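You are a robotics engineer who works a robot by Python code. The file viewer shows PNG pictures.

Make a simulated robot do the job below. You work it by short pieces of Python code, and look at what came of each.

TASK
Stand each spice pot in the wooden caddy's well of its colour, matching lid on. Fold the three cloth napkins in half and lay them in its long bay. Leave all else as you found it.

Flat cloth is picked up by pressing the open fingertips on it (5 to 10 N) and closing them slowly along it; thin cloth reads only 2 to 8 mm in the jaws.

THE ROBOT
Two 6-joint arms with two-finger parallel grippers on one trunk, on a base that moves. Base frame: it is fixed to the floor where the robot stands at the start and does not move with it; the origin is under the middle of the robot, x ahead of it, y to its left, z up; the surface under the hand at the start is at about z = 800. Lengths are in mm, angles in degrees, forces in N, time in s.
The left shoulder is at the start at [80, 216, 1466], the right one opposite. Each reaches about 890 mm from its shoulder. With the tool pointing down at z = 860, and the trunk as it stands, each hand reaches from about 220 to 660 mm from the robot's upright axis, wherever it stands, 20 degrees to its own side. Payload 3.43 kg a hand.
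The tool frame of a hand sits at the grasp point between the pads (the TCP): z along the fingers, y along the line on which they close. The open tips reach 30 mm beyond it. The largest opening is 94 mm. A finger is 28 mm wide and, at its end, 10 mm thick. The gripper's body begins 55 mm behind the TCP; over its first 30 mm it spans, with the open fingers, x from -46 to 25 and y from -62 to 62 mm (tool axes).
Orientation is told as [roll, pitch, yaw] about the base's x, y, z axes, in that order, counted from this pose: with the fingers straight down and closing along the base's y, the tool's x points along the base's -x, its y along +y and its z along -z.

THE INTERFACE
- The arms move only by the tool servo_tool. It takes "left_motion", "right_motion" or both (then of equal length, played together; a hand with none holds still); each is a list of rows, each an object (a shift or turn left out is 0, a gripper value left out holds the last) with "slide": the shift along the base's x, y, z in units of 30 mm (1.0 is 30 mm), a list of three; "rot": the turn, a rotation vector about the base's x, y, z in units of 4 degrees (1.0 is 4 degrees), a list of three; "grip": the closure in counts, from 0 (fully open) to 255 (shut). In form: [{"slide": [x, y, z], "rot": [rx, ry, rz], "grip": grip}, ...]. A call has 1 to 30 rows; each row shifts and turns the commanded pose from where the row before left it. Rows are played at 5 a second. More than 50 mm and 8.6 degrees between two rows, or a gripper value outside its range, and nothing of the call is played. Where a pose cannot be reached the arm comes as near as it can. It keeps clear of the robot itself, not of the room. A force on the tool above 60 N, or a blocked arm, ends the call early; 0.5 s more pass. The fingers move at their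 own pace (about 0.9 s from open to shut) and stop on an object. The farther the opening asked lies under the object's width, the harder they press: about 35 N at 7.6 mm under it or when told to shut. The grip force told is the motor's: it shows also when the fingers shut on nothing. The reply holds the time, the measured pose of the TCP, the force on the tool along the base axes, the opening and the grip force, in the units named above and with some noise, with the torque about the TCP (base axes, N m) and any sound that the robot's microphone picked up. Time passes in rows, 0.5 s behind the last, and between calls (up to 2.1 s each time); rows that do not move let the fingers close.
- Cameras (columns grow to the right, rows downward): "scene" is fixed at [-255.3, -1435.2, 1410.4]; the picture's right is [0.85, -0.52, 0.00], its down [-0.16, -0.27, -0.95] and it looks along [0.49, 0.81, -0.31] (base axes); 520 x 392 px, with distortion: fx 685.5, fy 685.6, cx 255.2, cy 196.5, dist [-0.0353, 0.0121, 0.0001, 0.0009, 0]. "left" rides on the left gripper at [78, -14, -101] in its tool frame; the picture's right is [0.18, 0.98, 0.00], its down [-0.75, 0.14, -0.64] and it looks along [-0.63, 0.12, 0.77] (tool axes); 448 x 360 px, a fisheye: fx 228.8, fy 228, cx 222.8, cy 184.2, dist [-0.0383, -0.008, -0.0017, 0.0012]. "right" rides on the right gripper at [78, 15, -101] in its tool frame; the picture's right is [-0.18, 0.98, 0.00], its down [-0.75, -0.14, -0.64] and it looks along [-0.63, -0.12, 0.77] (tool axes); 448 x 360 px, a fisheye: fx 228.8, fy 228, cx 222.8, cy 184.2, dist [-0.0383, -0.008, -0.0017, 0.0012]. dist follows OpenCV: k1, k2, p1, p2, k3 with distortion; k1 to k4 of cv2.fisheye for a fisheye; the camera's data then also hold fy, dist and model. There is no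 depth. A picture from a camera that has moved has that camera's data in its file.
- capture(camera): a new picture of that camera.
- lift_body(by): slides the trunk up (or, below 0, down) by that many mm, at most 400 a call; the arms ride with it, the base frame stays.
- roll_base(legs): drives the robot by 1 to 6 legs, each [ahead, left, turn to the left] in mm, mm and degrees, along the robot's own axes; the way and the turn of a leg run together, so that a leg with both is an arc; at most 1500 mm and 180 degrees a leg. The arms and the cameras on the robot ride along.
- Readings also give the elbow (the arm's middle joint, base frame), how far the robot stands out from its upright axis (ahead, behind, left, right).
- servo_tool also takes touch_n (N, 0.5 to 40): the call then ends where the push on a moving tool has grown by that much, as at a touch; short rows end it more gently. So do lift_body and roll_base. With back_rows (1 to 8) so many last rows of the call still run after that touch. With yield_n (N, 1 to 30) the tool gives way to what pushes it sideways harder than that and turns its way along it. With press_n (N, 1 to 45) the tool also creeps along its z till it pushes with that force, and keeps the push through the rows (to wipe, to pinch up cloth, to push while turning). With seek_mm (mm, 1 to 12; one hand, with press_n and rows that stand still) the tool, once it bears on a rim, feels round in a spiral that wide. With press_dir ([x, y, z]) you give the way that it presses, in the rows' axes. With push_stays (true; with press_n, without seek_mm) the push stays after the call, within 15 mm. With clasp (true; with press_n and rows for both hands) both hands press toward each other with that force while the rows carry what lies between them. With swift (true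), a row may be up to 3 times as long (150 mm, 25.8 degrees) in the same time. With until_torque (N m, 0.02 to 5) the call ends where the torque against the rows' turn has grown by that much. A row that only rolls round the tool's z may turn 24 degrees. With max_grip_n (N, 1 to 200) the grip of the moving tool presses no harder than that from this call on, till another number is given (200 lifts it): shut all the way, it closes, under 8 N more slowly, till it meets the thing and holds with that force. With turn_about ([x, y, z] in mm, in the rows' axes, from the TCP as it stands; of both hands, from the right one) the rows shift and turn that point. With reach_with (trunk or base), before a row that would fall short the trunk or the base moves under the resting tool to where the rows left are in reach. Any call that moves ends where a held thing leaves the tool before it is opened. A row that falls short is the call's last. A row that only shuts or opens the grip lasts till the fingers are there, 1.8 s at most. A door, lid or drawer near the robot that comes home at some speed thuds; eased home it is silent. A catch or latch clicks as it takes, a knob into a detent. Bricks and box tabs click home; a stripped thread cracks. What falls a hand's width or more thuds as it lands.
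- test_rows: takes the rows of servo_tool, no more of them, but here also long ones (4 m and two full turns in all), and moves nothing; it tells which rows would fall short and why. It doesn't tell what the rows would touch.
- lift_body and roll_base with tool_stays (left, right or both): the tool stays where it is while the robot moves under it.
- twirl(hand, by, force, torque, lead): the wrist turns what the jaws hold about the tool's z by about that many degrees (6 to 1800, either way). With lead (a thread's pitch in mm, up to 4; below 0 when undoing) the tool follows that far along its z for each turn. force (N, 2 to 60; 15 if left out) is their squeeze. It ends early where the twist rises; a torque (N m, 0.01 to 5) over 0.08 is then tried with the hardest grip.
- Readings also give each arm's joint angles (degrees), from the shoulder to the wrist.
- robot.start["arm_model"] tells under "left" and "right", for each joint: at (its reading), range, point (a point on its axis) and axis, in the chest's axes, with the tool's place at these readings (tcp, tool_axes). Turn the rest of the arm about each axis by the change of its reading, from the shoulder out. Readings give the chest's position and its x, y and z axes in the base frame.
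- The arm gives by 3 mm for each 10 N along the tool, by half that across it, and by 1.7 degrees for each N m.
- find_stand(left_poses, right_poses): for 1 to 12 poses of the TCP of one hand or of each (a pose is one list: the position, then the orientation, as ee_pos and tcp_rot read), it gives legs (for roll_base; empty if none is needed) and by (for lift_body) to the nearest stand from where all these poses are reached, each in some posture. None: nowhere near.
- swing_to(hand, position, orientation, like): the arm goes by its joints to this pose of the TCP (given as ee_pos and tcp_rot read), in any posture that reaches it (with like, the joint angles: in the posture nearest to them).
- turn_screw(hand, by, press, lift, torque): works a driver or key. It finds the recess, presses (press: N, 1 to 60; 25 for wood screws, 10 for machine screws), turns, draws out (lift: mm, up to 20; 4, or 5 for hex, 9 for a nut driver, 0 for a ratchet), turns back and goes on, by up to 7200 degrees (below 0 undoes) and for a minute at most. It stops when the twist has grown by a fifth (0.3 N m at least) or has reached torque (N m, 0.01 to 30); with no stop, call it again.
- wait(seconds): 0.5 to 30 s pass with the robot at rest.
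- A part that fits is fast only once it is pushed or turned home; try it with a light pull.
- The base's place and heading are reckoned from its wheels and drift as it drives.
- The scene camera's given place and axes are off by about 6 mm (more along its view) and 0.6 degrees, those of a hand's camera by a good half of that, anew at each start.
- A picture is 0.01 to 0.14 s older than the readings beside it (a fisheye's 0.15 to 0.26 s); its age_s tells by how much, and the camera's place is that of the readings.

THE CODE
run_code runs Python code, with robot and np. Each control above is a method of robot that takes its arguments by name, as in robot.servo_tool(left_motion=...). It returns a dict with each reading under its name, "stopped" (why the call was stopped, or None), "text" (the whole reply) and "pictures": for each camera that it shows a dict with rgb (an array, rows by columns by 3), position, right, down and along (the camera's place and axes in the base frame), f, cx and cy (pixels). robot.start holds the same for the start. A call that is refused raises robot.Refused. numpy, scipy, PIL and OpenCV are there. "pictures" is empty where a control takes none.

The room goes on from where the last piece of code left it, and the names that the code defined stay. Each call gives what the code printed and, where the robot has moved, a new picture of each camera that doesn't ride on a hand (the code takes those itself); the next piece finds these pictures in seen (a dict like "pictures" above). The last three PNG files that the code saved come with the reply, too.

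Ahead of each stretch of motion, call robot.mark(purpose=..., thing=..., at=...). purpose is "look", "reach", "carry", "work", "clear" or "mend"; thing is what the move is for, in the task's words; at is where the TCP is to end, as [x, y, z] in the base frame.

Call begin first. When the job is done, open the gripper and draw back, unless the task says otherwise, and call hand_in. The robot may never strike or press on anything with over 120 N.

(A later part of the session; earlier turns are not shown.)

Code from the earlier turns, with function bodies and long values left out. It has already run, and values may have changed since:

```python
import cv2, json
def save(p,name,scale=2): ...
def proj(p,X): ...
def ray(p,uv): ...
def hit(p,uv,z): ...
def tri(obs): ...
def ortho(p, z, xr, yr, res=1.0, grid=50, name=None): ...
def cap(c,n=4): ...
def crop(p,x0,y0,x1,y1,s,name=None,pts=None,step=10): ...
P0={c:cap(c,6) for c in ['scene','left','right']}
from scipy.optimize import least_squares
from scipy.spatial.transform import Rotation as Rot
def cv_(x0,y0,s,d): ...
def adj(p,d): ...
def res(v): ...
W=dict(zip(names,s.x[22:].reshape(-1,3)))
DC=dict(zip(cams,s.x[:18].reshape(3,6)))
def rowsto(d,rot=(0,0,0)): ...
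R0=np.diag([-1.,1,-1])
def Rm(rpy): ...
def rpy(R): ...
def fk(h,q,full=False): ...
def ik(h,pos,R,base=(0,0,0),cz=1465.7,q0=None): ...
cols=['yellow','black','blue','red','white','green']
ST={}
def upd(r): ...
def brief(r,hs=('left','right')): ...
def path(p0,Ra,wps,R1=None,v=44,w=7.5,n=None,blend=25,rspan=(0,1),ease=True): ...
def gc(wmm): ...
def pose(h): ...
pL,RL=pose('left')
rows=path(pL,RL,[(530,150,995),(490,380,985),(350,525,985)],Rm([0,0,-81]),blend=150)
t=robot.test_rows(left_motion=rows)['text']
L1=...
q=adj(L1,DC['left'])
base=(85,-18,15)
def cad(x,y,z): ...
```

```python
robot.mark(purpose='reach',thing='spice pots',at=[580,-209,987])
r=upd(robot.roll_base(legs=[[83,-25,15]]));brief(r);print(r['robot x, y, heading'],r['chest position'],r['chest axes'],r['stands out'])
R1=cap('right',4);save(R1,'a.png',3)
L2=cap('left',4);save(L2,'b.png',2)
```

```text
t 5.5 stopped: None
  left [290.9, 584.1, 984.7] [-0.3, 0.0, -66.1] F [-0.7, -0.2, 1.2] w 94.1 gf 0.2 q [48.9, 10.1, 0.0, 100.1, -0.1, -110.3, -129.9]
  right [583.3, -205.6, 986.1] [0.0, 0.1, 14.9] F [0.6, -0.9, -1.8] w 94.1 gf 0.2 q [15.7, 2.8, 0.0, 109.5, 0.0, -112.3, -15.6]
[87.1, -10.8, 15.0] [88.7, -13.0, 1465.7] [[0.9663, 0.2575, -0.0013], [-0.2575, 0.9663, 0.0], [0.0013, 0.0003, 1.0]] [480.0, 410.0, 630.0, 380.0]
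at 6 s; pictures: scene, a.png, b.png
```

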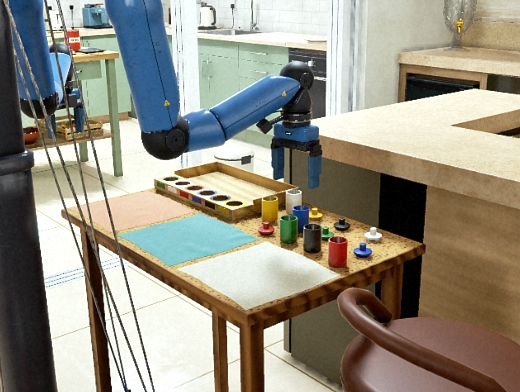

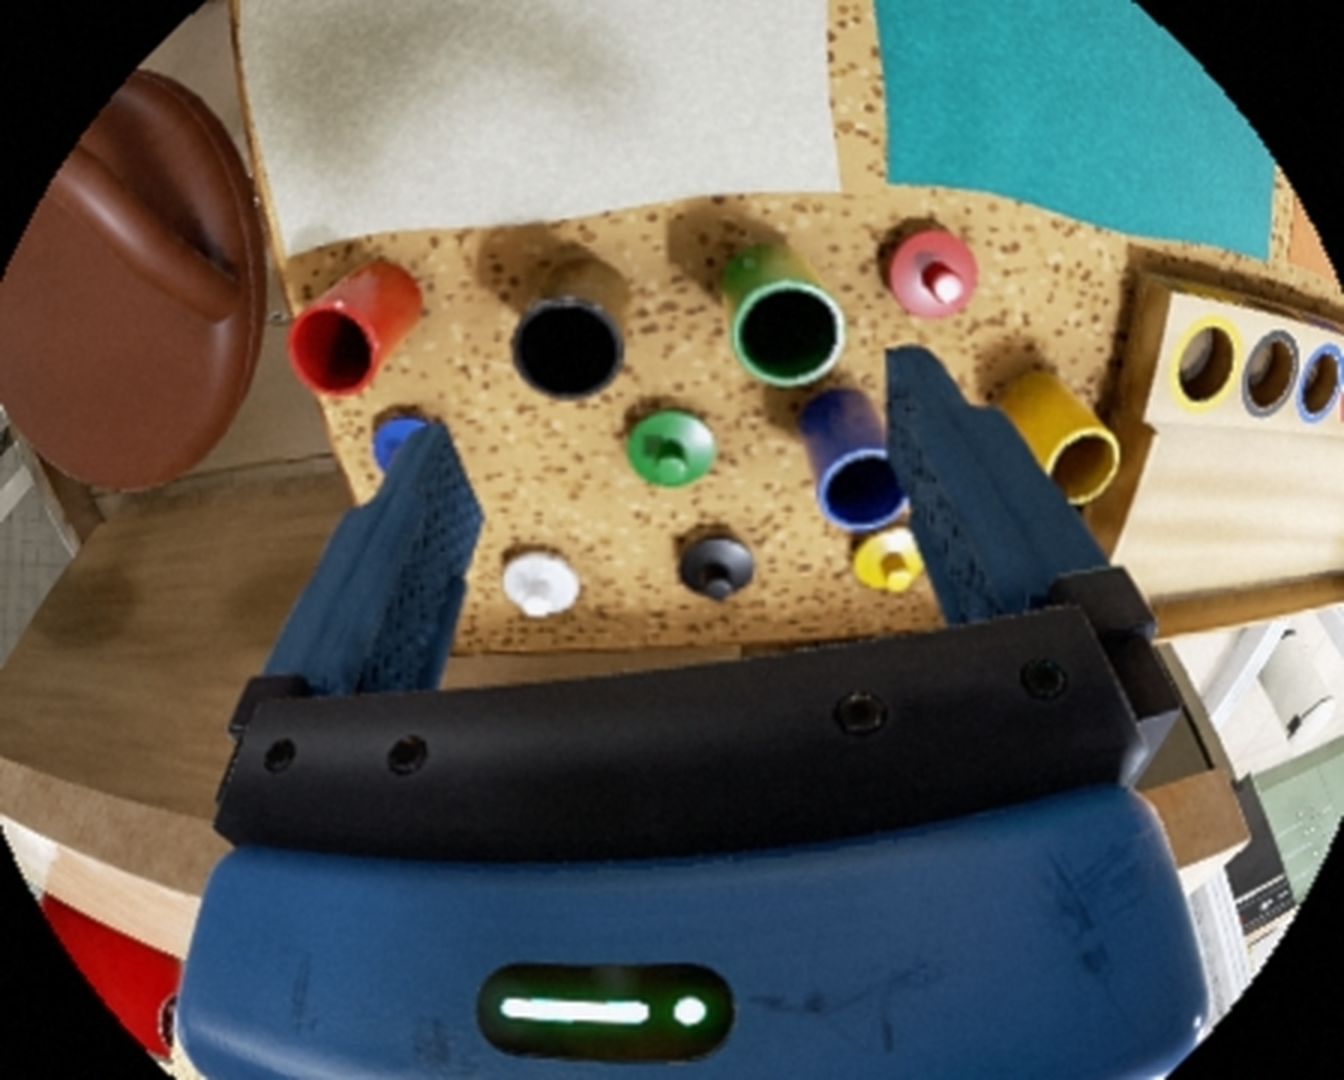

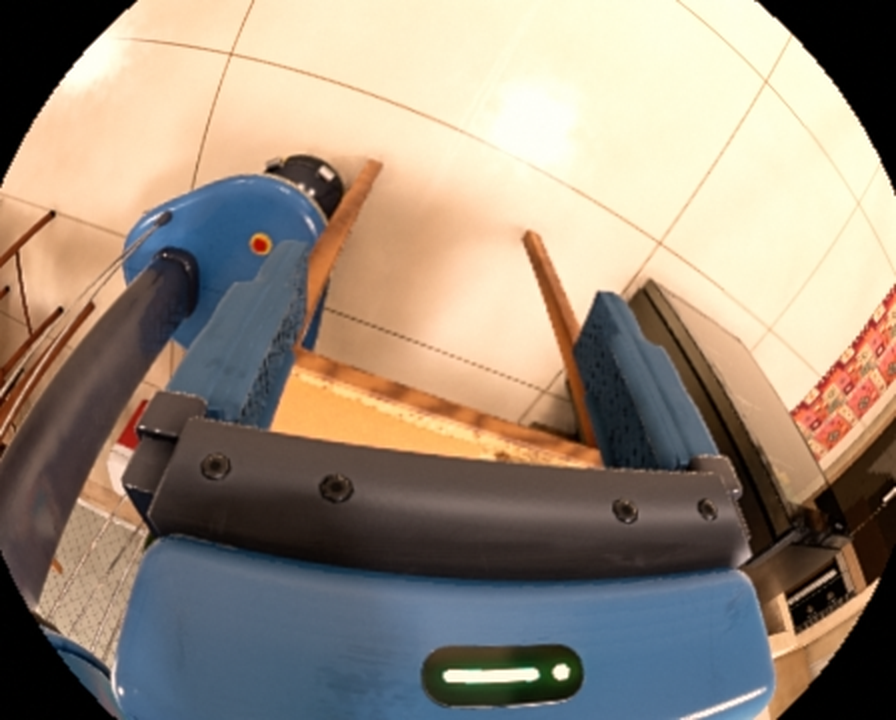

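```python
def setgrip(rows,g,i=0):
    rows[i]['grip']=g;return rows
def go(h,wps,R1=None,grip=None,gi=0,test=True,show=True,extra=None,**kw):
    pk={k:kw.pop(k) for k in ('v','w','n','blend','rspan','ease') if k in kw}
    p0,Ra=pose(h)
    rows=path(p0,Ra,wps,R1,**pk)
    if grip is not None: setgrip(rows,grip,gi if gi>=0 else max(0,len(rows)+gi))
    if extra: rows+=extra
    if test:
        t=robot.test_rows(**{h+'_motion':rows})['text']
        if not t.startswith('every'): raise RuntimeError(t)
    r=upd(robot.servo_tool(**{h+'_motion':rows},**kw))
    if show: brief(r,(h,))
    return r
LEAN=15
def RT(yaw): return Rm([0,-LEAN,yaw])
def tcp_for(xy,zmid,ztcp,R):
    zt=R[:,2];return np.array([xy[0],xy[1],zmid])+zt*(ztcp-zmid)/zt[2]
Rg=RT(11)
g=tcp_for(W['p_green'],847,867,Rg);print(g)
robot.mark(purpose='reach',thing='green spice pot',at=list(g))
r=go('right',[g+[0,0,55]],Rg,grip=gc(64))
RA=cap('right',4)
r=upd(robot.lift_body(by=-130,tool_stays='right'));brief(r);print(r['chest position'])
R2=cap('right',4);save(R2,'a.png',3)
```

```text
[ 585.04392082 -161.33901846  867.        ]
t 6.8 stopped: None
  right [583.9, -161.2, 922.7] [0.0, -15.1, 10.9] F [-0.5, -1.7, -1.4] w 64.0 gf 0.2 q [9.4, -6.8, 0.0, 106.9, 1.4, -85.1, -5.3]
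   ["right joints allow a turn about the tool's z of: [170.0, -160.0]"]
t 9.2 stopped: None
  left [290.3, 584.2, 855.1] [-0.2, -0.1, -66.0] F [0.9, 0.5, 1.9] w 94.1 gf 0.2 q [48.8, 10.2, 0.0, 99.9, -0.1, -110.3, -129.8]
  right [584.1, -161.2, 923.2] [0.0, -15.2, 10.9] F [0.1, -1.0, 0.3] w 64.0 gf 0.2 q [9.5, -1.2, 0.0, 125.4, 1.5, -109.1, -4.8]
[87.1, -13.3, 1336.0]
at 9 s; pictures: scene, a.png
```

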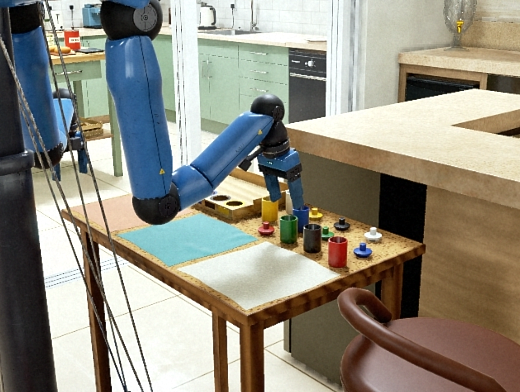

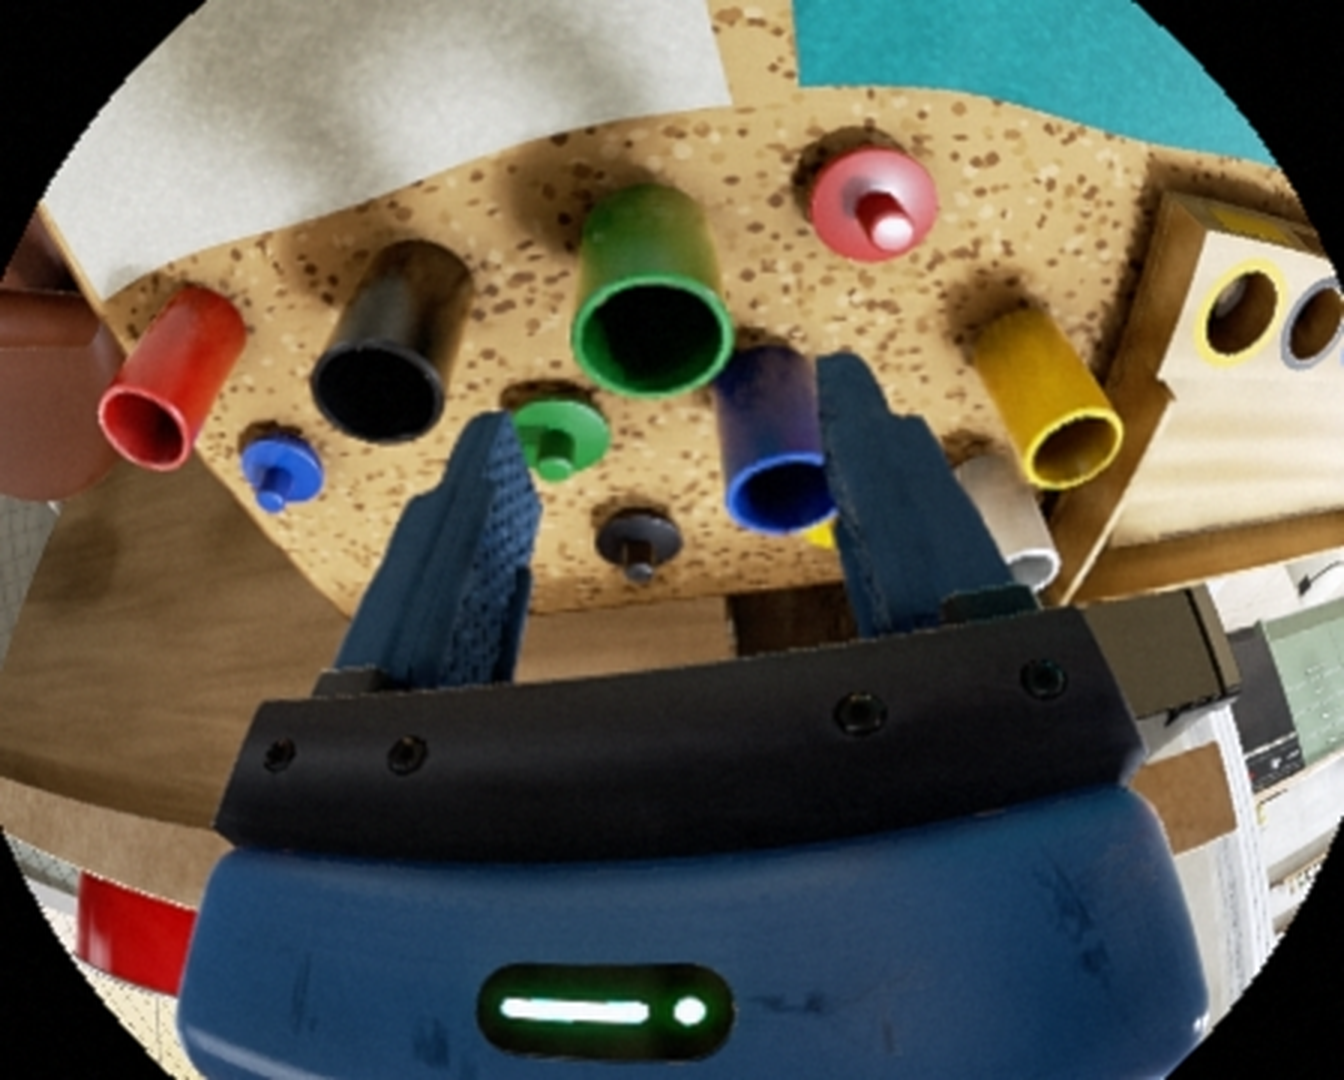

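```python
from scipy.ndimage import map_coordinates, gaussian_filter
def samp(p,uv,sig=0.0):
    if '_f' not in p: p['_f']=p['rgb'].astype(float)
    im=p['_f']
    return np.stack([map_coordinates(im[...,c],[uv[...,1],uv[...,0]],order=3 if False else 1,mode='nearest') for c in range(3)],-1)
def edges(p,uv,nrm,rng=3.0,thr=6):
    ts=np.arange(-rng-1,rng+1.01,0.25)
    S=samp(p,uv[:,None,:]+ts[None,:,None]*nrm[:,None,:])
    S=gaussian_filter(S,(0,2,0),mode='nearest')
    G=np.linalg.norm(np.gradient(S,0.25,axis=1),axis=2)
    Wt=np.exp(-0.5*(ts/(rng*0.9))**2)
    ismax=np.zeros_like(G,bool);ismax[:,1:-1]=(G[:,1:-1]>=G[:,:-2])&(G[:,1:-1]>G[:,2:])
    sc=np.where(ismax&(np.abs(ts)<=rng),G*Wt,0)
    i=sc.argmax(1);k=np.arange(len(i));i=np.clip(i,1,len(ts)-2)
    a,b,c=G[k,i-1],G[k,i],G[k,i+1]
    d=ts[i]+0.25*np.clip(0.5*(a-c)/np.minimum(a-2*b+c,-1e-9),-1,1)
    ok=(sc.max(1)>0)&(b>thr)&(uv[:,0]>3)&(uv[:,0]<444)&(uv[:,1]>3)&(uv[:,1]<356)
    return uv+d[:,None]*nrm,ok,b
def circ(c,r,a,ax=None):
    a=np.radians(a);E=np.stack([np.cos(a),np.sin(a),0*a],1)
    if ax is not None: E=E@ax.T
    return np.array(c)+r*E
def nrms(uv):
    t=np.gradient(uv,axis=0);t/=np.linalg.norm(t,axis=1)[:,None];return np.stack([t[:,1],-t[:,0]],1)
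def fitmodel(model,x0,sig,views,rngs=(4,2.5,1.5,1.2),thr=5,maskf=None):
    """model(x,q)->list of 3D polylines; views=list of adjusted pictures"""
    x0=np.array(x0,float);x=x0.copy();sig=np.array(sig,float)
    for rng in rngs:
        data=[]
        for q in views:
            d=[]
            for C in model(x,q):
                uv=proj(q,C);n=nrms(uv);e,ok,b=edges(q,uv,n,rng,thr)
                if maskf is not None: ok&=maskf(q,C)
                d.append((e,n,ok))
            data.append(d)
        def f(x):
            r=[]
            for q,d in zip(views,data):
                for C,(e,n,ok) in zip(model(x,q),d):
                    r.append((((proj(q,C)-e)*n).sum(1))[ok]/0.3)
            return np.concatenate(r+[(x-x0)/sig])
        s=least_squares(f,x,loss='cauchy');x=s.x
    r=f(x)[:-len(x)]*0.3
    return x,(len(r),round(float(np.median(np.abs(r))),2),round(float(np.mean(np.abs(r)<0.5)),2)),data
def show(q,curves,name,s=7,pad=14,data=None):
    uv=np.concatenate([proj(q,C) for C in curves])
    x0,y0=np.maximum(uv.min(0)-pad,0).astype(int);x1,y1=np.minimum(uv.max(0)+pad,[448,360]).astype(int)
    s=int(min(s,1300//(x1-x0),1100//(y1-y0)))
    return crop(q,x0,y0,x1,y1,s,name,pts=np.concatenate(curves))
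def rim_model(z):
    A=np.arange(0,360,6.)
    return lambda x,q:[circ([x[0],x[1],z],x[2],A),circ([x[0],x[1],z],x[3],A)]
DR=DC['right'].copy()
for nm,V in [('R1',R1),('RA',RA),('R2',R2)]:
    q=adj(V,DR)
    for c in ['green','black','red','blue','yellow']:
        x,info,_=fitmodel(rim_model(857),[*W['p_'+c][:2],20.5,17.2],[5,5,0.3,0.3],[q])
        print(nm,c,np.round(x,2),np.round(x[:2]-W['p_'+c][:2],2),info)
ortho(adj(R1,DR),800,(530,830),(-380,40),0.35,grid=20,name='a.png')
ortho(adj(R2,DR),800,(530,830),(-380,40),0.35,grid=20,name='b.png')
```

```text
R1 green [ 593.21 -162.59   17.74   17.73] [ 2.91 -2.27] (120, 0.08, 1.0)
R1 black [ 607.33 -242.49   19.17   19.16] [ 4.3  -2.79] (112, 0.32, 0.73)
R1 red [ 605.84 -337.03   17.85   17.84] [ 2.76 -2.27] (114, 0.17, 0.95)
R1 blue [ 658.9  -118.28   17.38   17.37] [ 2.87 -2.06] (102, 0.14, 0.98)
R1 yellow [634.48 -11.76  19.5   19.48] [3.64 0.08] (106, 0.18, 0.77)
RA green [ 592.22 -162.62   17.99   17.98] [ 1.91 -2.3 ] (120, 0.14, 0.97)
RA black [ 603.89 -241.39   20.72   17.65] [ 0.85 -1.69] (96, 0.2, 0.88)
RA red [ 603.72 -336.42   20.99   17.67] [ 0.64 -1.66] (120, 0.2, 0.91)
RA blue [ 657.94 -118.66   17.73   17.72] [ 1.91 -2.44] (112, 0.15, 0.8)
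RA yellow [634.76 -12.92  19.5   19.48] [ 3.91 -1.07] (118, 0.22, 0.8)
R2 green [ 591.49 -161.34   19.67   16.7 ] [ 1.18 -1.02] (90, 0.33, 0.7)
R2 black [ 604.54 -242.33   20.92   17.91] [ 1.51 -2.63] (91, 0.2, 0.87)
R2 red [ 604.9  -338.29   17.83   17.82] [ 1.81 -3.53] (120, 0.17, 0.98)
R2 blue [ 658.14 -117.98   18.17   18.16] [ 2.11 -1.76] (110, 0.13, 0.89)
R2 yellow [633.99 -11.62  19.73  19.71] [3.15 0.22] (112, 0.19, 0.77)
at 9 s; pictures: a.png, b.png
```

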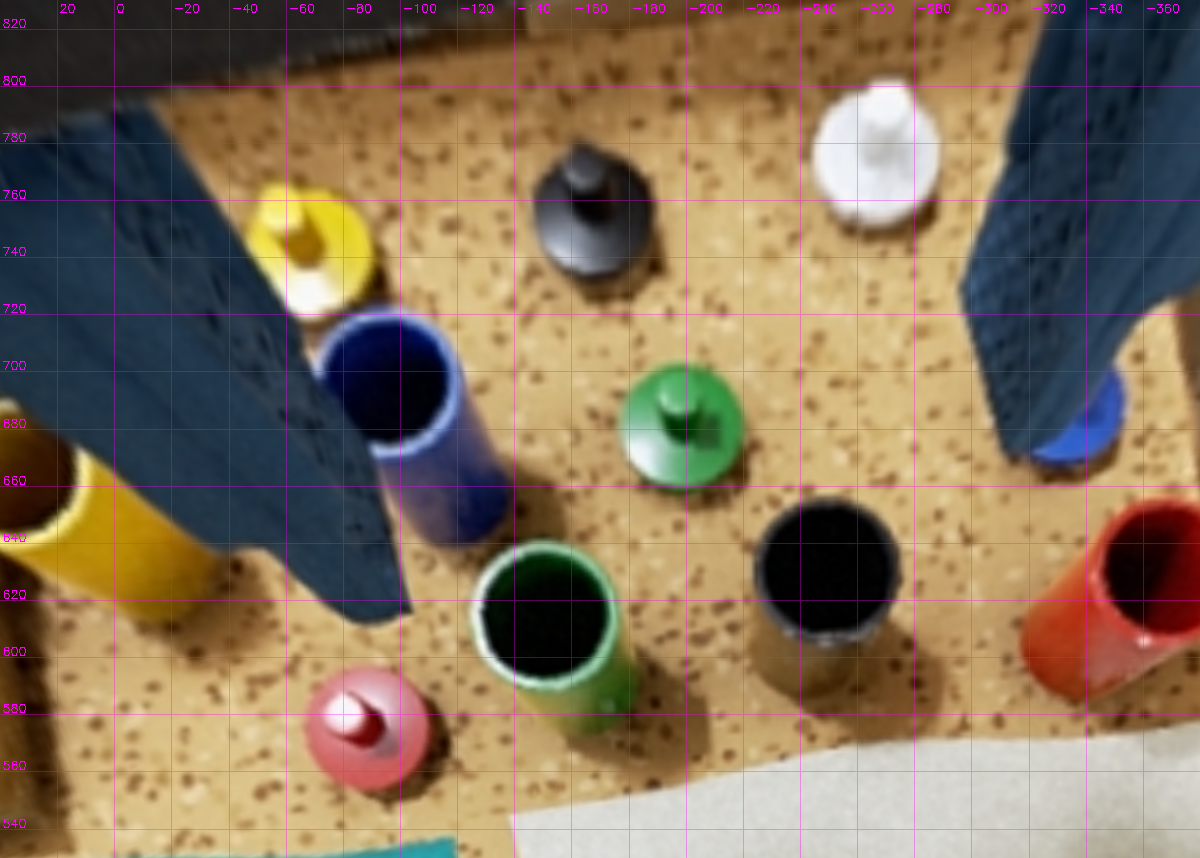

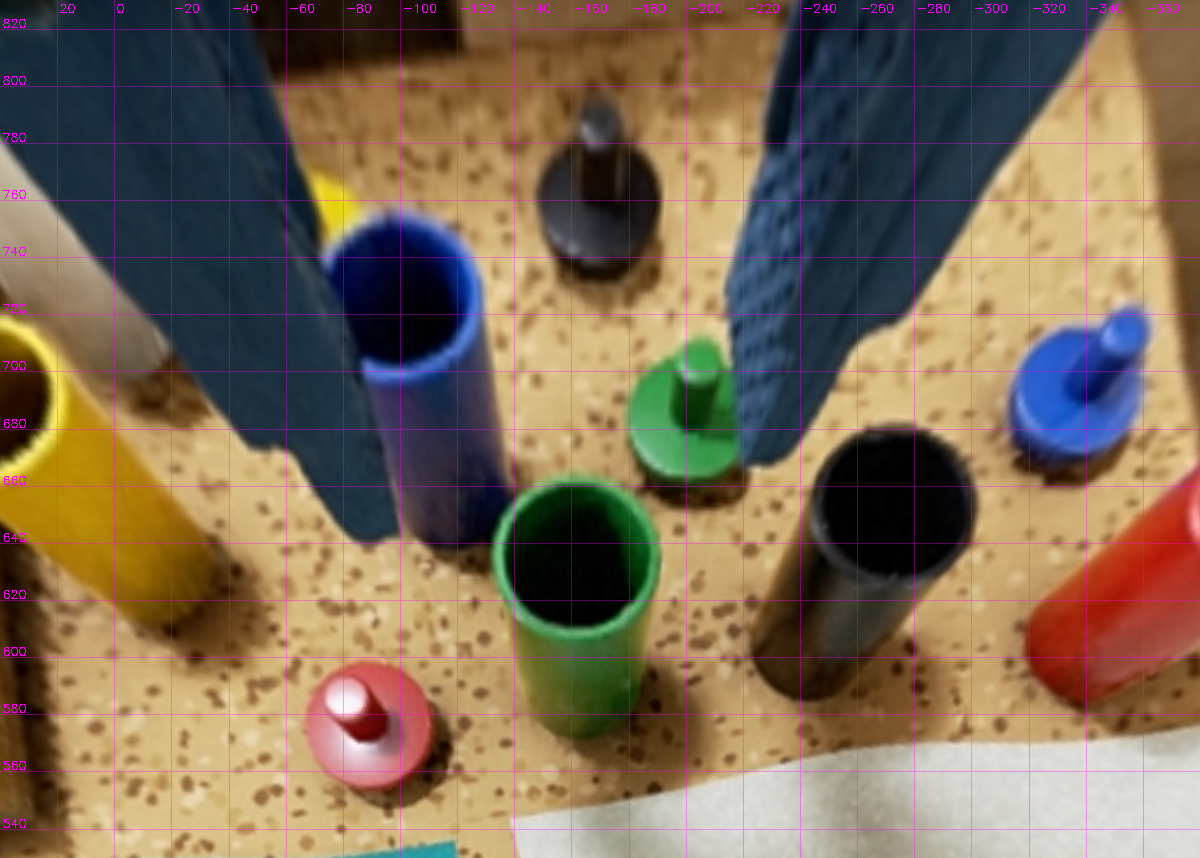

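```python
MT={'right':(np.array([77.7,15.2,-100.6]),None),'left':(np.array([77.8,-14.3,-101.0]),None)}
for h in ('left','right'):
    p=P0[h];Rc=np.array([p['right'],p['down'],p['along']]).T
    U,S,Vt=np.linalg.svd(R0.T@Rc);print(h,np.round(U@Vt,4).T.tolist(),R0.T@(p['position']-np.array(robot.start[h+'_ee_pos'])))
    MT[h]=(MT[h][0],U@Vt)
def toolpose(p,h):
    Rc=np.array([p['right'],p['down'],p['along']]).T;U,S,Vt=np.linalg.svd(Rc);Rt=U@Vt@MT[h][1].T
    return np.array(p['position'])-Rt@MT[h][0],Rt
for V in (R1,RA,R2):
    t,R=toolpose(V,'right');print(np.round(t,2),np.round(rpy(R),2))
def fingerpts(V,h,w):
    t,R=toolpose(V,h);C=[]
    for sg in (1,-1):
        C.append(np.array([[x,sg*w/2,30] for x in np.linspace(-14,14,15)]))
        C.append(np.array([[14,sg*y,30] for y in np.linspace(w/2,w/2+10,6)]))
        C.append(np.array([[-14,sg*w/2,z] for z in np.linspace(0,30,16)]))
        C.append(np.array([[14,sg*w/2,z] for z in np.linspace(0,30,16)]))
    return [c@R.T+t for c in C]
show(adj(R1,DR),fingerpts(R1,'right',94.1),'a.png')
show(adj(R2,DR),fingerpts(R2,'right',64),'b.png',s=8)
```

```text
left [[0.1842, 0.9829, 0.0007], [-0.7531, 0.1416, -0.6425], [-0.6316, 0.1178, 0.7663]] [  77.8  -14.3 -101. ]
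right [[-0.1846, 0.9828, 0.0006], [-0.7532, -0.1411, -0.6424], [-0.6313, -0.1191, 0.7663]] [  77.6   15.3 -100.4]
[ 583.56 -205.42  986.09] [-1.000e-02  8.000e-02  1.492e+01]
[ 584.1  -161.12  922.55] [ -0.05 -15.11  10.92]
[ 584.17 -161.11  923.06] [ -0.04 -15.17  10.97]
at 9 s; pictures: a.png, b.png
```

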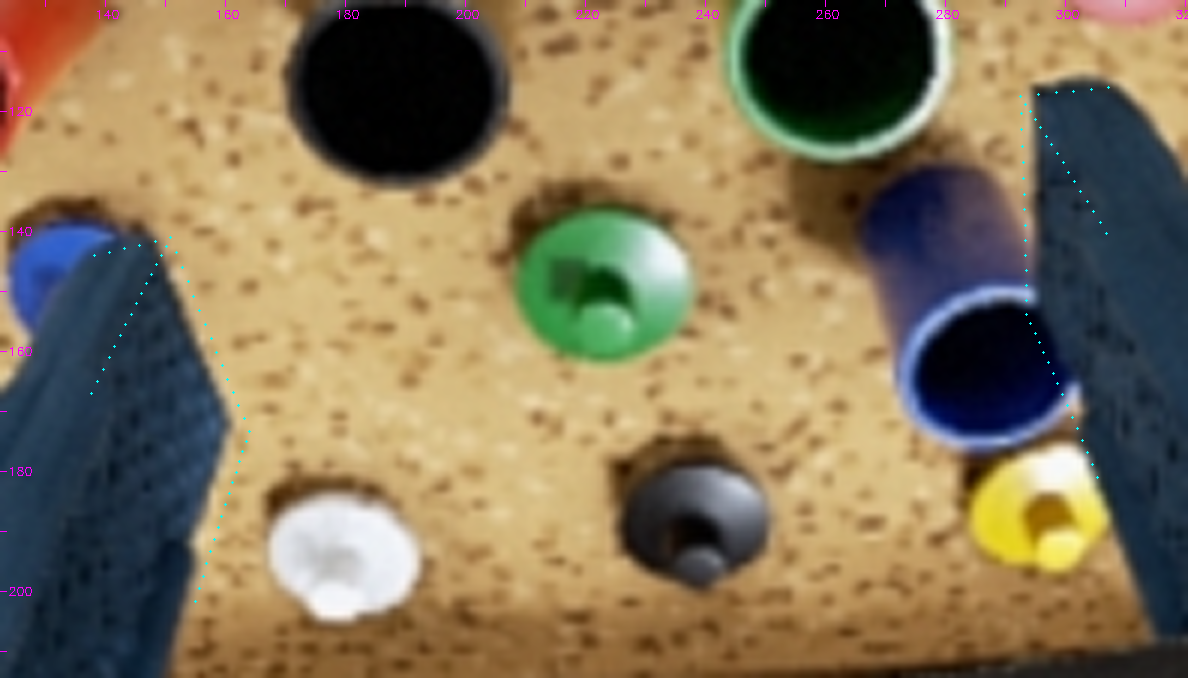

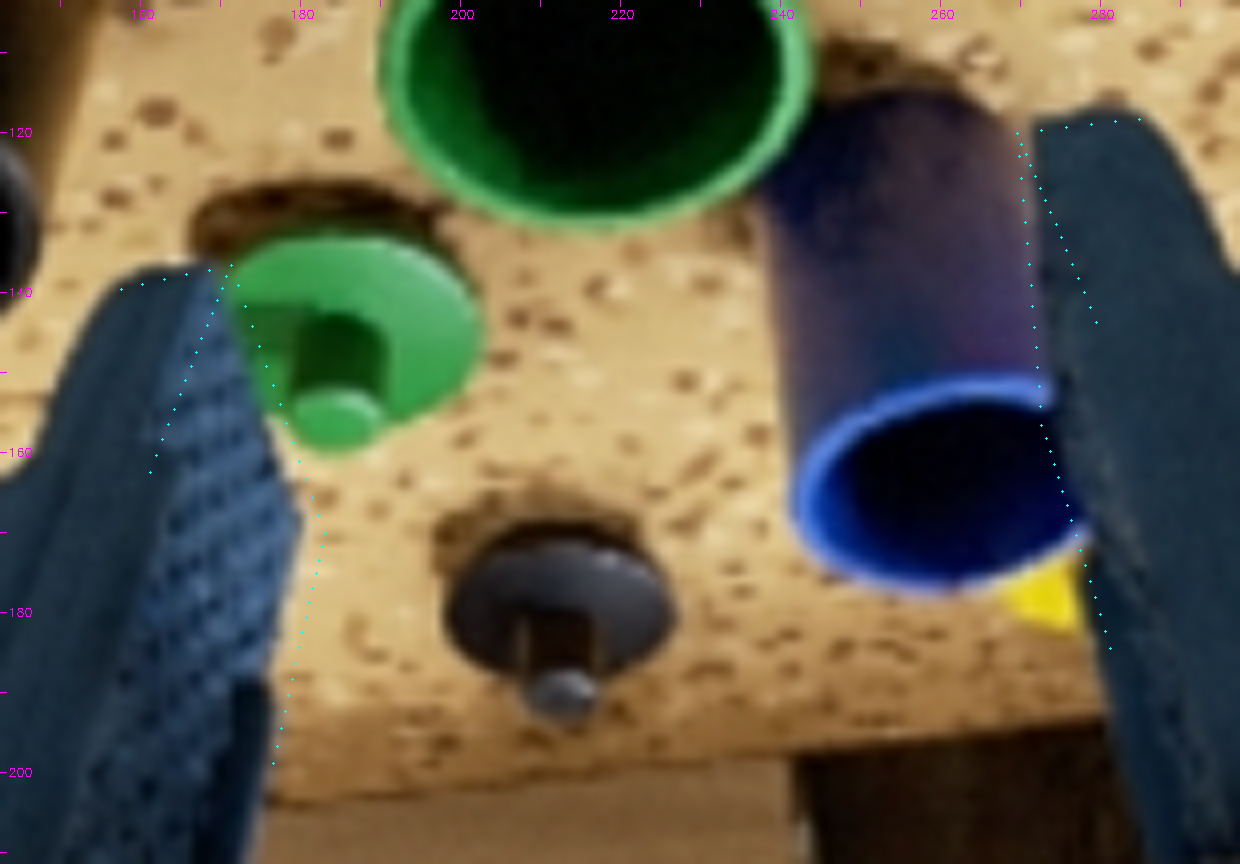

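```python
def corkmask(im):
    f=cv2.GaussianBlur(im,(0,0),4).astype(float)+1
    rg=f[...,1]/f[...,0];bg=f[...,2]/f[...,0]
    return (rg>0.68)&(rg<0.93)&(bg>0.33)&(bg<0.72)&(f[...,0]>110)
def texmatch(Va,Vb,Da,Db,xr=(530,830),yr=(-380,40),res=0.5,hw=20,sr=10,st=20):
    qa,qb=adj(Va,Da),adj(Vb,Db)
    A=ortho(qa,800,xr,yr,res,0);B=ortho(qb,800,xr,yr,res,0)
    ma,mb=corkmask(A),corkmask(B)
    def hp(I):
        g=I.astype(np.float32).mean(2);return cv2.GaussianBlur(g,(0,0),1.5)-cv2.GaussianBlur(g,(0,0),7)
    a,b=hp(A),hp(B);out=[]
    for r in range(hw+sr,A.shape[0]-hw-sr,st):
        for c in range(hw+sr,A.shape[1]-hw-sr,st):
            if ma[r-hw-4:r+hw+4,c-hw-4:c+hw+4].mean()<0.99 or mb[r-hw-4:r+hw+4,c-hw-4:c+hw+4].mean()<0.99: continue
            T=a[r-hw:r+hw+1,c-hw:c+hw+1];S=b[r-hw-sr:r+hw+sr+1,c-hw-sr:c+hw+sr+1]
            if T.std()<2.5: continue
            M=cv2.matchTemplate(S,T,cv2.TM_CCOEFF_NORMED);i,j=np.unravel_index(M.argmax(),M.shape)
            if M[i,j]<0.8 or i in(0,2*sr) or j in(0,2*sr): continue
            di=0.5*(M[i-1,j]-M[i+1,j])/(M[i-1,j]-2*M[i,j]+M[i+1,j]);dj=0.5*(M[i,j-1]-M[i,j+1])/(M[i,j-1]-2*M[i,j]+M[i,j+1])
            Xa=[xr[1]-r*res,yr[1]-c*res,800];Xb=[xr[1]-(r+i-sr+di)*res,yr[1]-(c+j-sr+dj)*res,800]
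            out.append(np.r_[proj(qa,Xa)[0],proj(qb,Xb)[0]])
    return np.array(out).reshape(-1,4)
def rays(p,uv):
    u=(uv[:,0]-p['cx'])/p['f'];v=(uv[:,1]-p['cy'])/p['fy'];k=p['dist']
    td=np.hypot(u,v);th=td.copy()
    for i in range(12): th=td/(1+k[0]*th**2+k[1]*th**4+k[2]*th**6+k[3]*th**8)
    s=np.sin(th)/np.maximum(td,1e-9)
    return np.stack([u*s,v*s,np.cos(th)],1)@np.array([p['right'],p['down'],p['along']])
def hits(p,uv,z):
    d=rays(p,uv);o=np.array(p['position']);return o+d*((z-o[2])/d[:,2])[:,None]
# finger edges in the picture
def fing_edges(V,h,w,D):
    t,R=toolpose(V,h);q=adj(V,D);out=[]
    for sg in (1,-1):
        for kind,c in (('in',np.array([[x,sg*(w/2+1),30] for x in np.linspace(-11,11,12)])),('tip',np.array([[14,sg*y,30] for y in np.linspace(w/2+3,w/2+8,5)])),('back',np.array([[-14,sg*(w/2+1),z] for z in np.linspace(15,27,8)]))):
            uv=proj(q,c@R.T+t);n=nrms(uv);e,ok,b=edges(q,uv,n,2.5,20)
            out.append((kind,sg,c,e,n,ok))
    return out
VIEWS={'R1':R1,'RA':RA,'R2':R2}
MATCH={}
def addmatches(name,refs):
    for a in refs:
        m=texmatch(VIEWS[a],VIEWS[name],DR,DR);print(a,name,len(m))
        if len(m)>4: MATCH[(a,name)]=m
addmatches('RA',['R1']);addmatches('R2',['R1'])
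FE=[(R1,fing_edges(R1,'right',94.1,DR)),(R2,fing_edges(R2,'right',64,DR)),(P0['right'],fing_edges(P0['right'],'right',94.1,DR))]
def calib():
    nm=list(VIEWS)
    def f(v):
        D=v[:6];zt=v[6];gap=v[7];E=v[8:].reshape(-1,6);r=[D[:3]/2,D[3:]/0.25,[(zt-800.2)/1.5,gap/1.5],(E[:,:3]/0.4).ravel(),(E[:,3:]/0.06).ravel()]
        Qs={n:adj(VIEWS[n],D+E[i]) for i,n in enumerate(nm)}
        for (a,b),m in MATCH.items():
            r.append(((proj(Qs[b],hits(Qs[a],m[:,:2],zt))-m[:,2:])/0.35).ravel())
        for V,fe in FE:
            t,R=toolpose(V,'right');q=adj(V,D)
            for kind,sg,c,e,n,ok in fe:
                c2=c+[0,sg*(gap-1),0]
                r.append((((proj(q,c2@R.T+t)-e)*n).sum(1))[ok]/(3.0 if kind=='tip' else 2.0))
        return np.concatenate(r)
    s=least_squares(f,np.r_[DR,800.2,1,np.zeros(6*len(nm))],loss='soft_l1')
    C=np.linalg.inv(s.jac.T@s.jac)
    print('D',np.round(s.x[:6],2),'zt',round(s.x[6],2),'gap',round(s.x[7],2),'sd',np.round(np.sqrt(np.diag(C))[:8],2),'rms',np.sqrt(np.mean(s.fun**2)))
    print(np.round(s.x[8:].reshape(-1,6),2))
    return s.x[:6],s.x[6]
DR,ZT=calib()
```

```text
R1 RA 64
R1 R2 65
D [-0.65  2.21  3.29 -0.16  0.07 -0.02] zt 799.6 gap 1.09 sd [0.52 0.59 1.76 0.14 0.18 0.15 1.21 0.5 ] rms 0.35260309532812323
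[[-0.03 -0.28 -0.12  0.02 -0.03  0.02]
 [-0.1   0.32 -0.29 -0.02  0.12 -0.17]
 [ 0.16 -0.03  1.22 -0.01 -0.02  0.05]]
at 9 s; pictures: none, as the robot has not moved
```

```python
def edges2(p,uv,nrm,rng,thr,pol=0):
    ts=np.arange(-rng-1.5,rng+1.51,0.25)
    S=samp(p,uv[:,None,:]+ts[None,:,None]*nrm[:,None,:])
    S=gaussian_filter(S,(0,1.5,0),mode='nearest')
    g=np.gradient(S,0.25,axis=1);G=np.linalg.norm(g,axis=2)
    Wt=np.exp(-0.5*(ts/(rng*0.9))**2)
    ismax=np.zeros_like(G,bool);ismax[:,1:-1]=(G[:,1:-1]>=G[:,:-2])&(G[:,1:-1]>G[:,2:])
    if pol: ismax&=(g.sum(2)*pol>0)
    sc=np.where(ismax&(np.abs(ts)<=rng),np.sqrt(G)*Wt,0)
    i=sc.argmax(1);k=np.arange(len(i));i=np.clip(i,1,len(ts)-2)
    a,b,c=G[k,i-1],G[k,i],G[k,i+1]
    d=ts[i]+0.25*np.clip(0.5*(a-c)/np.minimum(a-2*b+c,-1e-9),-1,1)
    ok=(sc.max(1)>0)&(b>thr)&(uv[:,0]>3)&(uv[:,0]<444)&(uv[:,1]>3)&(uv[:,1]<356)&(np.hypot(uv[:,0]-224,uv[:,1]-180)<222)
    return uv+d[:,None]*nrm,ok
def unocc(q,C):
    t,R=q['tool'];w=q['w']
    o=(q['position']-t)@R;X=(C-t)@R
    S=o+(X-o)[:,None,:]*np.linspace(0.3,0.995,120)[None,:,None]
    x,y,z=S[...,0],np.abs(S[...,1]),S[...,2]
    th=np.where(z>2,13,21)
    occ=(np.abs(x)<15.2)&(y>w/2+0.3)&(y<w/2+th)&(z<31)&(z>-56)
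    occ|=(z<-54)&(x<26)&(x>-46)&(y<60)
    ok=~occ.any(1)
    for (c,rad,z0,z1) in q.get('cyl',[]):
        Sw=q['position']+(C-q['position'])[:,None,:]*np.linspace(0.3,0.995,150)[None,:,None]
        ok&=~((np.hypot(Sw[...,0]-c[0],Sw[...,1]-c[1])<rad)&(Sw[...,2]>z0)&(Sw[...,2]<z1)).any(1)
    return ok
def view(V,h='right'):
    q=adj(V,DR if h=='right' else DL);q['tool']=toolpose(V,h);q['w']=V.get('w',94);return q
DL=DC['left'].copy()
def shot(h='right',n=4):
    V=cap(h,n);V['w']=ST[h+'_grip_width'];return V
R1['w']=94.1;RA['w']=R2['w']=64
def fit2(model,x0,sig,q,rngs=(4,2.5,1.5,1.2),thr=5,start=None):
    """model(x,q)->list of (polyline, inner point, polarity outward)"""
    x0=np.array(x0,float);x=x0.copy() if start is None else np.array(start,float);sig=np.array(sig,float)
    for rng in rngs:
        d=[]
        for C,cen,pol in model(x,q):
            uv=proj(q,C);n=nrms(uv);n*=np.sign(((uv-proj(q,cen))*n).sum(1))[:,None]
            e,ok=edges2(q,uv,n,rng,thr,pol);d.append((e,n,ok&unocc(q,C)))
        def f(x):
            r=[(((proj(q,m[0])-e)*n).sum(1))[ok]/0.3 for m,(e,n,ok) in zip(model(x,q),d)]
            return np.concatenate(r+[(x-x0)/sig])
        x=least_squares(f,x,loss='cauchy').x
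    info=[]
    for m,(e,n,ok) in zip(model(x,q),d):
        r=(((proj(q,m[0])-e)*n).sum(1))[ok]
        info.append((len(r),round(float(np.median(r)),2) if len(r) else 0,round(float(np.mean(np.abs(r)<0.5)),2) if len(r) else 0))
    return x,info
A360=np.arange(0,360,6.)
RI,RO,PH=17.6,20.6,57.0
def silh(q,c0,c1,r,ax,m=14):
    z=ax[:,2];d=q['position']-c0;d2=d-z*(d@z);D=np.linalg.norm(d2);u=d2/D;v=np.cross(z,u);ca=min(r/D,0.99);sa=np.sqrt(1-ca*ca)
    T=np.linspace(0,1,m)[:,None];L=c0+(c1-c0)*T
    a0=np.degrees(np.arctan2(u@ax[:,1],u@ax[:,0]))
    return L+r*(ca*u+sa*v),L+r*(ca*u-sa*v),a0,np.degrees(np.arccos(ca))
def m_inner(x,q): return [(circ(x[:3],x[3],A360),x[:3],1)]
def m_pot(x,q):
    # x: top centre(3), tilt(2), ri, ro, height
    ax=Rot.from_rotvec(np.radians([x[3],x[4],0])).as_matrix();c=x[:3];z=ax[:,2];b=c-z*x[7]
    s1,s2,a0,da=silh(q,c-z*5,b+z*5,x[6],ax)
    return [(circ(c,x[5],A360,ax),c,1),(circ(c,x[6],a0+np.linspace(da,360-da,30),ax),c,0),(circ(c,x[6],a0+np.linspace(-da,da,20),ax),c,-1),(s1,(c+b)/2,0),(s2,(c+b)/2,0),(circ(b,x[6],a0+np.linspace(-da+8,da-8,24),ax),b,0)]
def fitpot(q,c,sz=0.5,st=0.05,rng0=5,name=None,sxy=5):
    x,info=fit2(m_inner,[*c,RI],[sxy,sxy,sz,0.1],q,rngs=(rng0,3,1.5))
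    x,info=fit2(m_pot,[*c,0,0,RI,RO,PH],[sxy,sxy,sz,st,st,0.3,0.1,0.5],q,rngs=(2,1.5,1.2),start=[*x[:3],0,0,RI,RO,PH])
    if name: show(q,[m[0] for m in m_pot(x,q)],name,s=9)
    return x,info
for nm in VIEWS:
    q=view(VIEWS[nm])
    for c in ['green','black','red','blue','yellow']:
        x,info=fitpot(q,W['p_'+c]+[2,-2,-0.5],name='a.png' if (nm,c)==('R2','green') else None)
        print(nm,c,np.round(x,2),info)
```

```text
R1 green [ 594.76 -161.72  856.67    0.      0.     17.73   20.66   57.1 ] [(60, -0.01, 1.0), (30, -0.12, 0.9), (20, 0.12, 0.9), (12, -0.05, 0.75), (9, 0.39, 0.33), (22, -0.01, 0.73)]
R1 black [ 6.0722e+02 -2.4083e+02  8.5656e+02  0.0000e+00 -1.0000e-02  1.7730e+01
  2.0660e+01  5.5460e+01] [(35, 0.01, 0.77), (29, 0.01, 0.86), (8, -0.35, 0.75), (12, -0.35, 0.58), (9, 0.59, 0.44), (23, 0.08, 0.87)]
R1 red [ 6.0724e+02 -3.3555e+02  8.5657e+02 -1.0000e-02  1.0000e-02  1.7760e+01
  2.1040e+01  5.4520e+01] [(57, -0.01, 0.89), (25, 0.13, 0.84), (11, -0.32, 0.82), (14, -0.11, 0.93), (7, 0.11, 0.43), (22, 0.03, 0.64)]
R1 blue [ 6.6028e+02 -1.1712e+02  8.5654e+02  2.0000e-02 -0.0000e+00  1.7570e+01
  2.0820e+01  5.5700e+01] [(45, 0.01, 1.0), (18, -0.17, 0.72), (11, -0.17, 0.91), (13, 0.71, 0.23), (0, 0, 0), (24, 0.13, 0.83)]
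R1 yellow [634.55 -12.51 856.45   0.    -0.    17.29  21.1   55.71] [(31, 0.02, 1.0), (15, -0.04, 1.0), (10, -0.07, 0.9), (0, 0, 0), (11, 0.02, 0.55), (15, 0.09, 0.73)]
RA green [ 5.9406e+02 -1.6203e+02  8.5660e+02 -1.0000e-02  0.0000e+00  1.7990e+01
  2.0620e+01  5.6930e+01] [(60, 0.0, 0.93), (20, -0.22, 0.75), (12, -0.31, 0.42), (12, 0.07, 0.42), (13, 0.32, 0.38), (22, 0.03, 0.91)]
RA black [ 606.38 -240.96  856.27    0.     -0.     17.79   20.42   55.68] [(41, 0.05, 0.8), (30, -0.07, 0.97), (5, -0.28, 0.6), (14, 0.18, 0.86), (14, 0.41, 0.5), (24, -0.01, 0.96)]
RA red [ 6.0554e+02 -3.3543e+02  8.5661e+02 -3.0000e-02  2.0000e-02  1.7710e+01
  2.0640e+01  5.5490e+01] [(60, 0.04, 0.95), (30, -0.16, 0.9), (20, -0.11, 0.65), (12, -0.28, 0.83), (14, 0.19, 0.64), (22, 0.07, 0.86)]
RA blue [ 6.5968e+02 -1.1761e+02  8.5660e+02  2.0000e-02 -1.0000e-02  1.7900e+01
  2.0650e+01  5.6440e+01] [(45, -0.06, 0.98), (13, -0.16, 0.54), (11, -0.8, 0.0), (14, 0.1, 0.79), (0, 0, 0), (21, 0.03, 0.81)]
RA yellow [ 6.3487e+02 -1.3360e+01  8.5651e+02  2.0000e-02  1.0000e-02  1.7670e+01
  2.1230e+01  5.5480e+01] [(60, 0.04, 1.0), (29, -0.17, 0.97), (19, -0.16, 0.84), (13, 0.64, 0.08), (13, 0.09, 0.62), (24, 0.04, 0.79)]
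R2 green [ 5.9428e+02 -1.6232e+02  8.5661e+02 -3.0000e-02  1.0000e-02  1.8190e+01
  2.0600e+01  5.8510e+01] [(60, 0.0, 0.97), (21, -0.28, 0.67), (17, 0.16, 0.88), (12, 0.05, 0.67), (13, 0.24, 0.77), (22, -0.01, 0.82)]
R2 black [ 607.3  -242.14  856.25   -0.      0.     18.12   20.48   56.8 ] [(38, -0.01, 0.74), (30, -0.05, 0.9), (3, -0.78, 0.33), (14, 0.07, 0.93), (14, 0.13, 0.79), (24, 0.06, 1.0)]
R2 red [ 6.0679e+02 -3.3737e+02  8.5667e+02 -3.0000e-02  1.0000e-02  1.7850e+01
  2.0790e+01  5.6060e+01] [(60, 0.01, 0.92), (30, -0.13, 1.0), (20, -0.05, 0.7), (13, -0.15, 0.54), (14, 0.28, 0.86), (24, 0.08, 0.88)]
R2 blue [ 6.5972e+02 -1.1737e+02  8.5689e+02  2.0000e-02 -0.0000e+00  1.8130e+01
  2.0660e+01  5.7040e+01] [(46, -0.01, 0.93), (10, -0.08, 0.6), (10, -0.81, 0.0), (14, 0.13, 0.79), (0, 0, 0), (20, -0.01, 0.7)]
R2 yellow [ 6.3435e+02 -1.2330e+01  8.5648e+02  5.8000e-01  0.0000e+00  1.7730e+01
  2.1380e+01  5.6380e+01] [(60, 0.05, 1.0), (30, -0.03, 0.97), (19, -0.14, 0.84), (13, 0.18, 0.31), (13, 0.11, 0.69), (22, -0.0, 0.82)]
at 9 s; pictures: a.png
```

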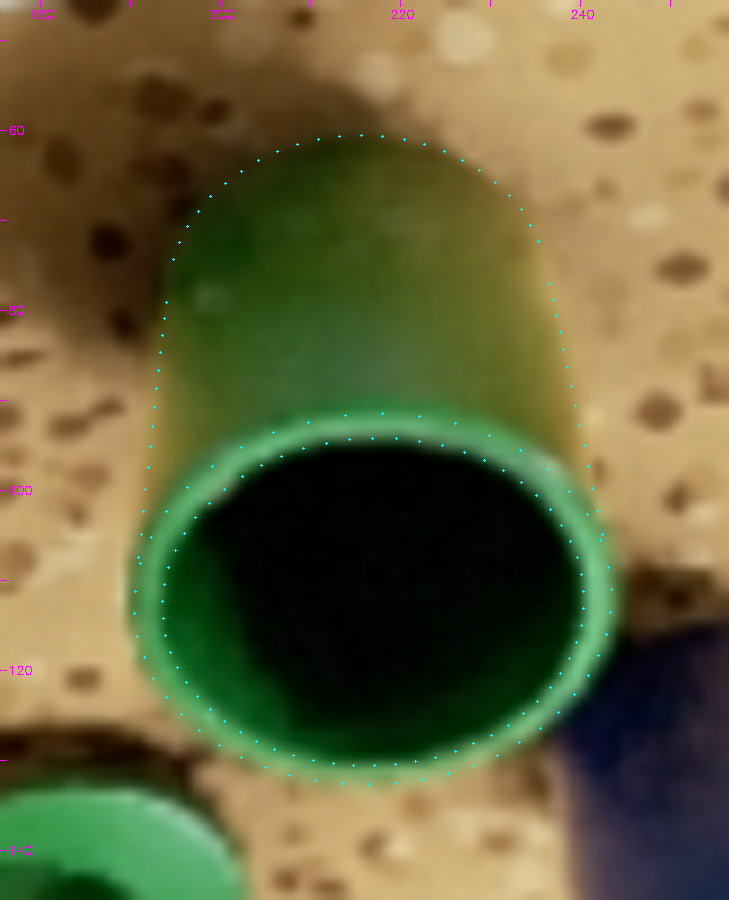

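```python
np.set_printoptions(suppress=True,precision=2,linewidth=200)
POT={'green':[594.3,-162.2],'black':[607,-241.2],'red':[606.6,-336],'blue':[659.8,-117.4],'yellow':[634.6,-12.7],'white':[716.8,0.6]}
g=tcp_for(POT['green'],847,867,Rg)
robot.mark(purpose='reach',thing='green spice pot',at=list(g))
r=go('right',[g+[0,0,25],g],Rg,v=25,extra=[{'grip':255}],max_grip_n=20)
G1=shot();q=view(G1)
x,info=fitpot(q,[*POT['green'],856.6],sz=2,st=2,name='a.png');print(x,info)
save(G1,'b.png',2)
```

```text
t 12.5 stopped: None
  right [588.8, -163.4, 866.7] [-0.1, -15.1, 11.0] F [0.5, -0.4, -0.4] w 40.3 gf 20.8 q [9.9, -3.9, 0.0, 117.5, 1.5, -98.5, -5.5]
   ["right joints allow a turn about the tool's z of: [170.0, -160.0]"]
[ 594.2  -162.45  857.53    0.75   -0.02   18.31   20.59   61.66] [(58, -0.03, 0.83), (15, -0.0, 0.8), (13, 0.14, 0.69), (12, -1.25, 0.17), (4, -0.61, 0.25), (14, -0.16, 0.5)]
at 13 s; pictures: scene, a.png, b.png
```

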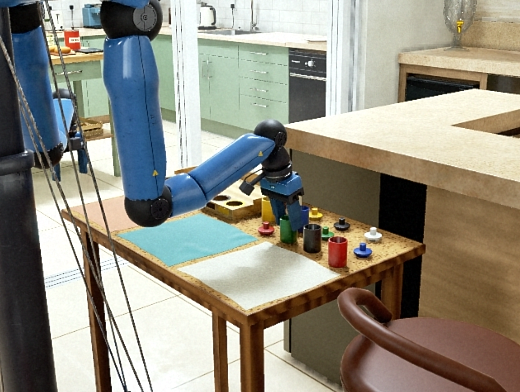

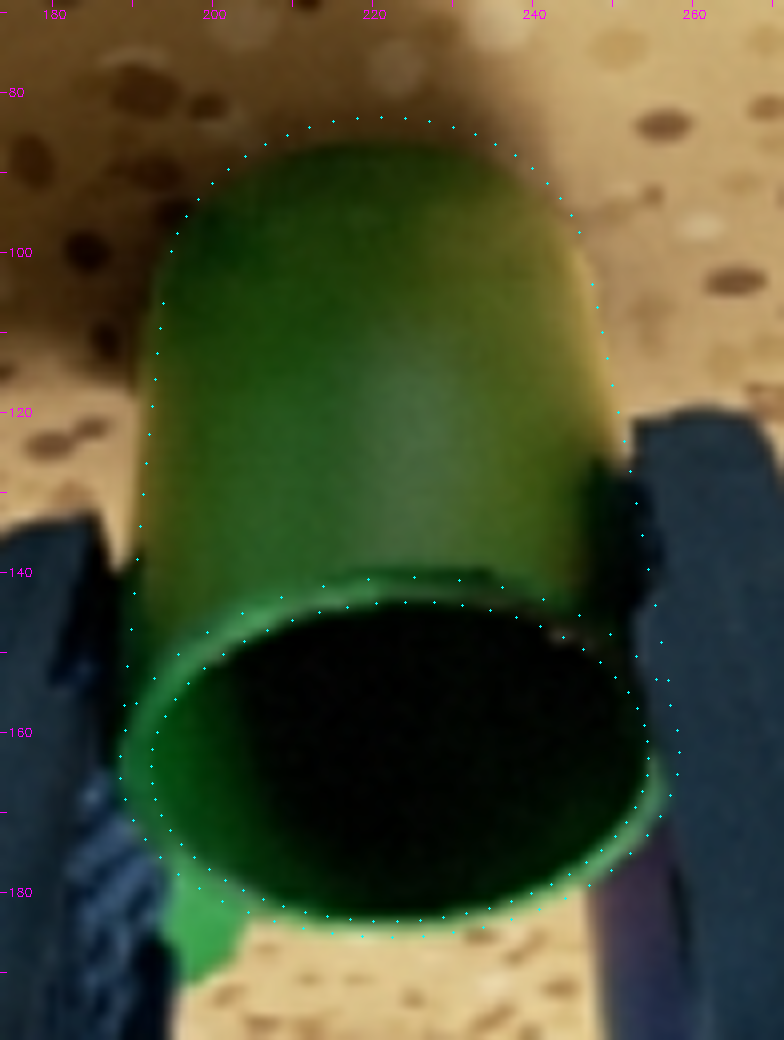

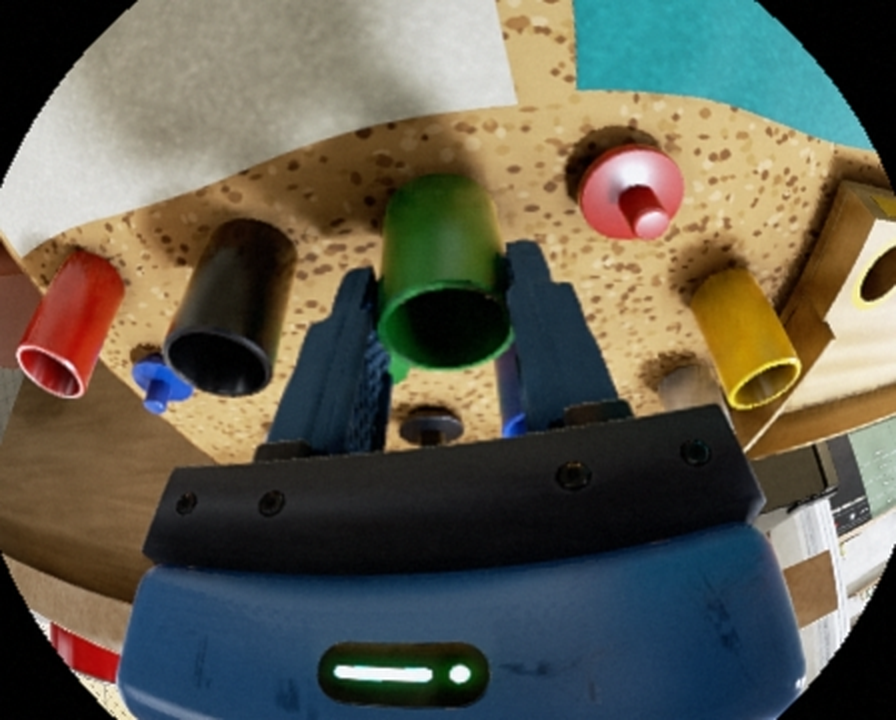

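```python
def inhand(q,X):
    t,R=q['tool'];return R.T@(np.array(X)-t)
HB=inhand(q,[594.2,-162.4,799.7]);HT=inhand(q,[594.2,-162.4,856.7]);print(HB,HT)
WELL={c:W['w_'+c][:2]+[4,-1] for c in cols}
Rw=RT(60)
tgt=np.array([*WELL['green'],858])-Rw@HB
p0,_=pose('right')
robot.mark(purpose='carry',thing='green spice pot',at=list(tgt-[0,0,54]))
r=go('right',[p0+[0,0,72],(555,60,938),tgt],Rw,blend=45,rspan=(0.1,0.95))
H1=shot();q=view(H1);save(H1,'a.png',3)
```

```text
[12.25  0.06 65.9 ] [-2.59 -0.01 10.86]
t 16.4 stopped: None
  right [524.5, 362.7, 924.8] [0.2, -14.8, 60.0] F [1.2, -1.4, -0.2] w 40.3 gf 20.5 q [-46.8, 42.0, 0.0, 60.2, -0.2, -87.5, 1.6]
   ["right joints allow a turn about the tool's z of: [170.0, -170.0]"]
at 16 s; pictures: scene, a.png
```

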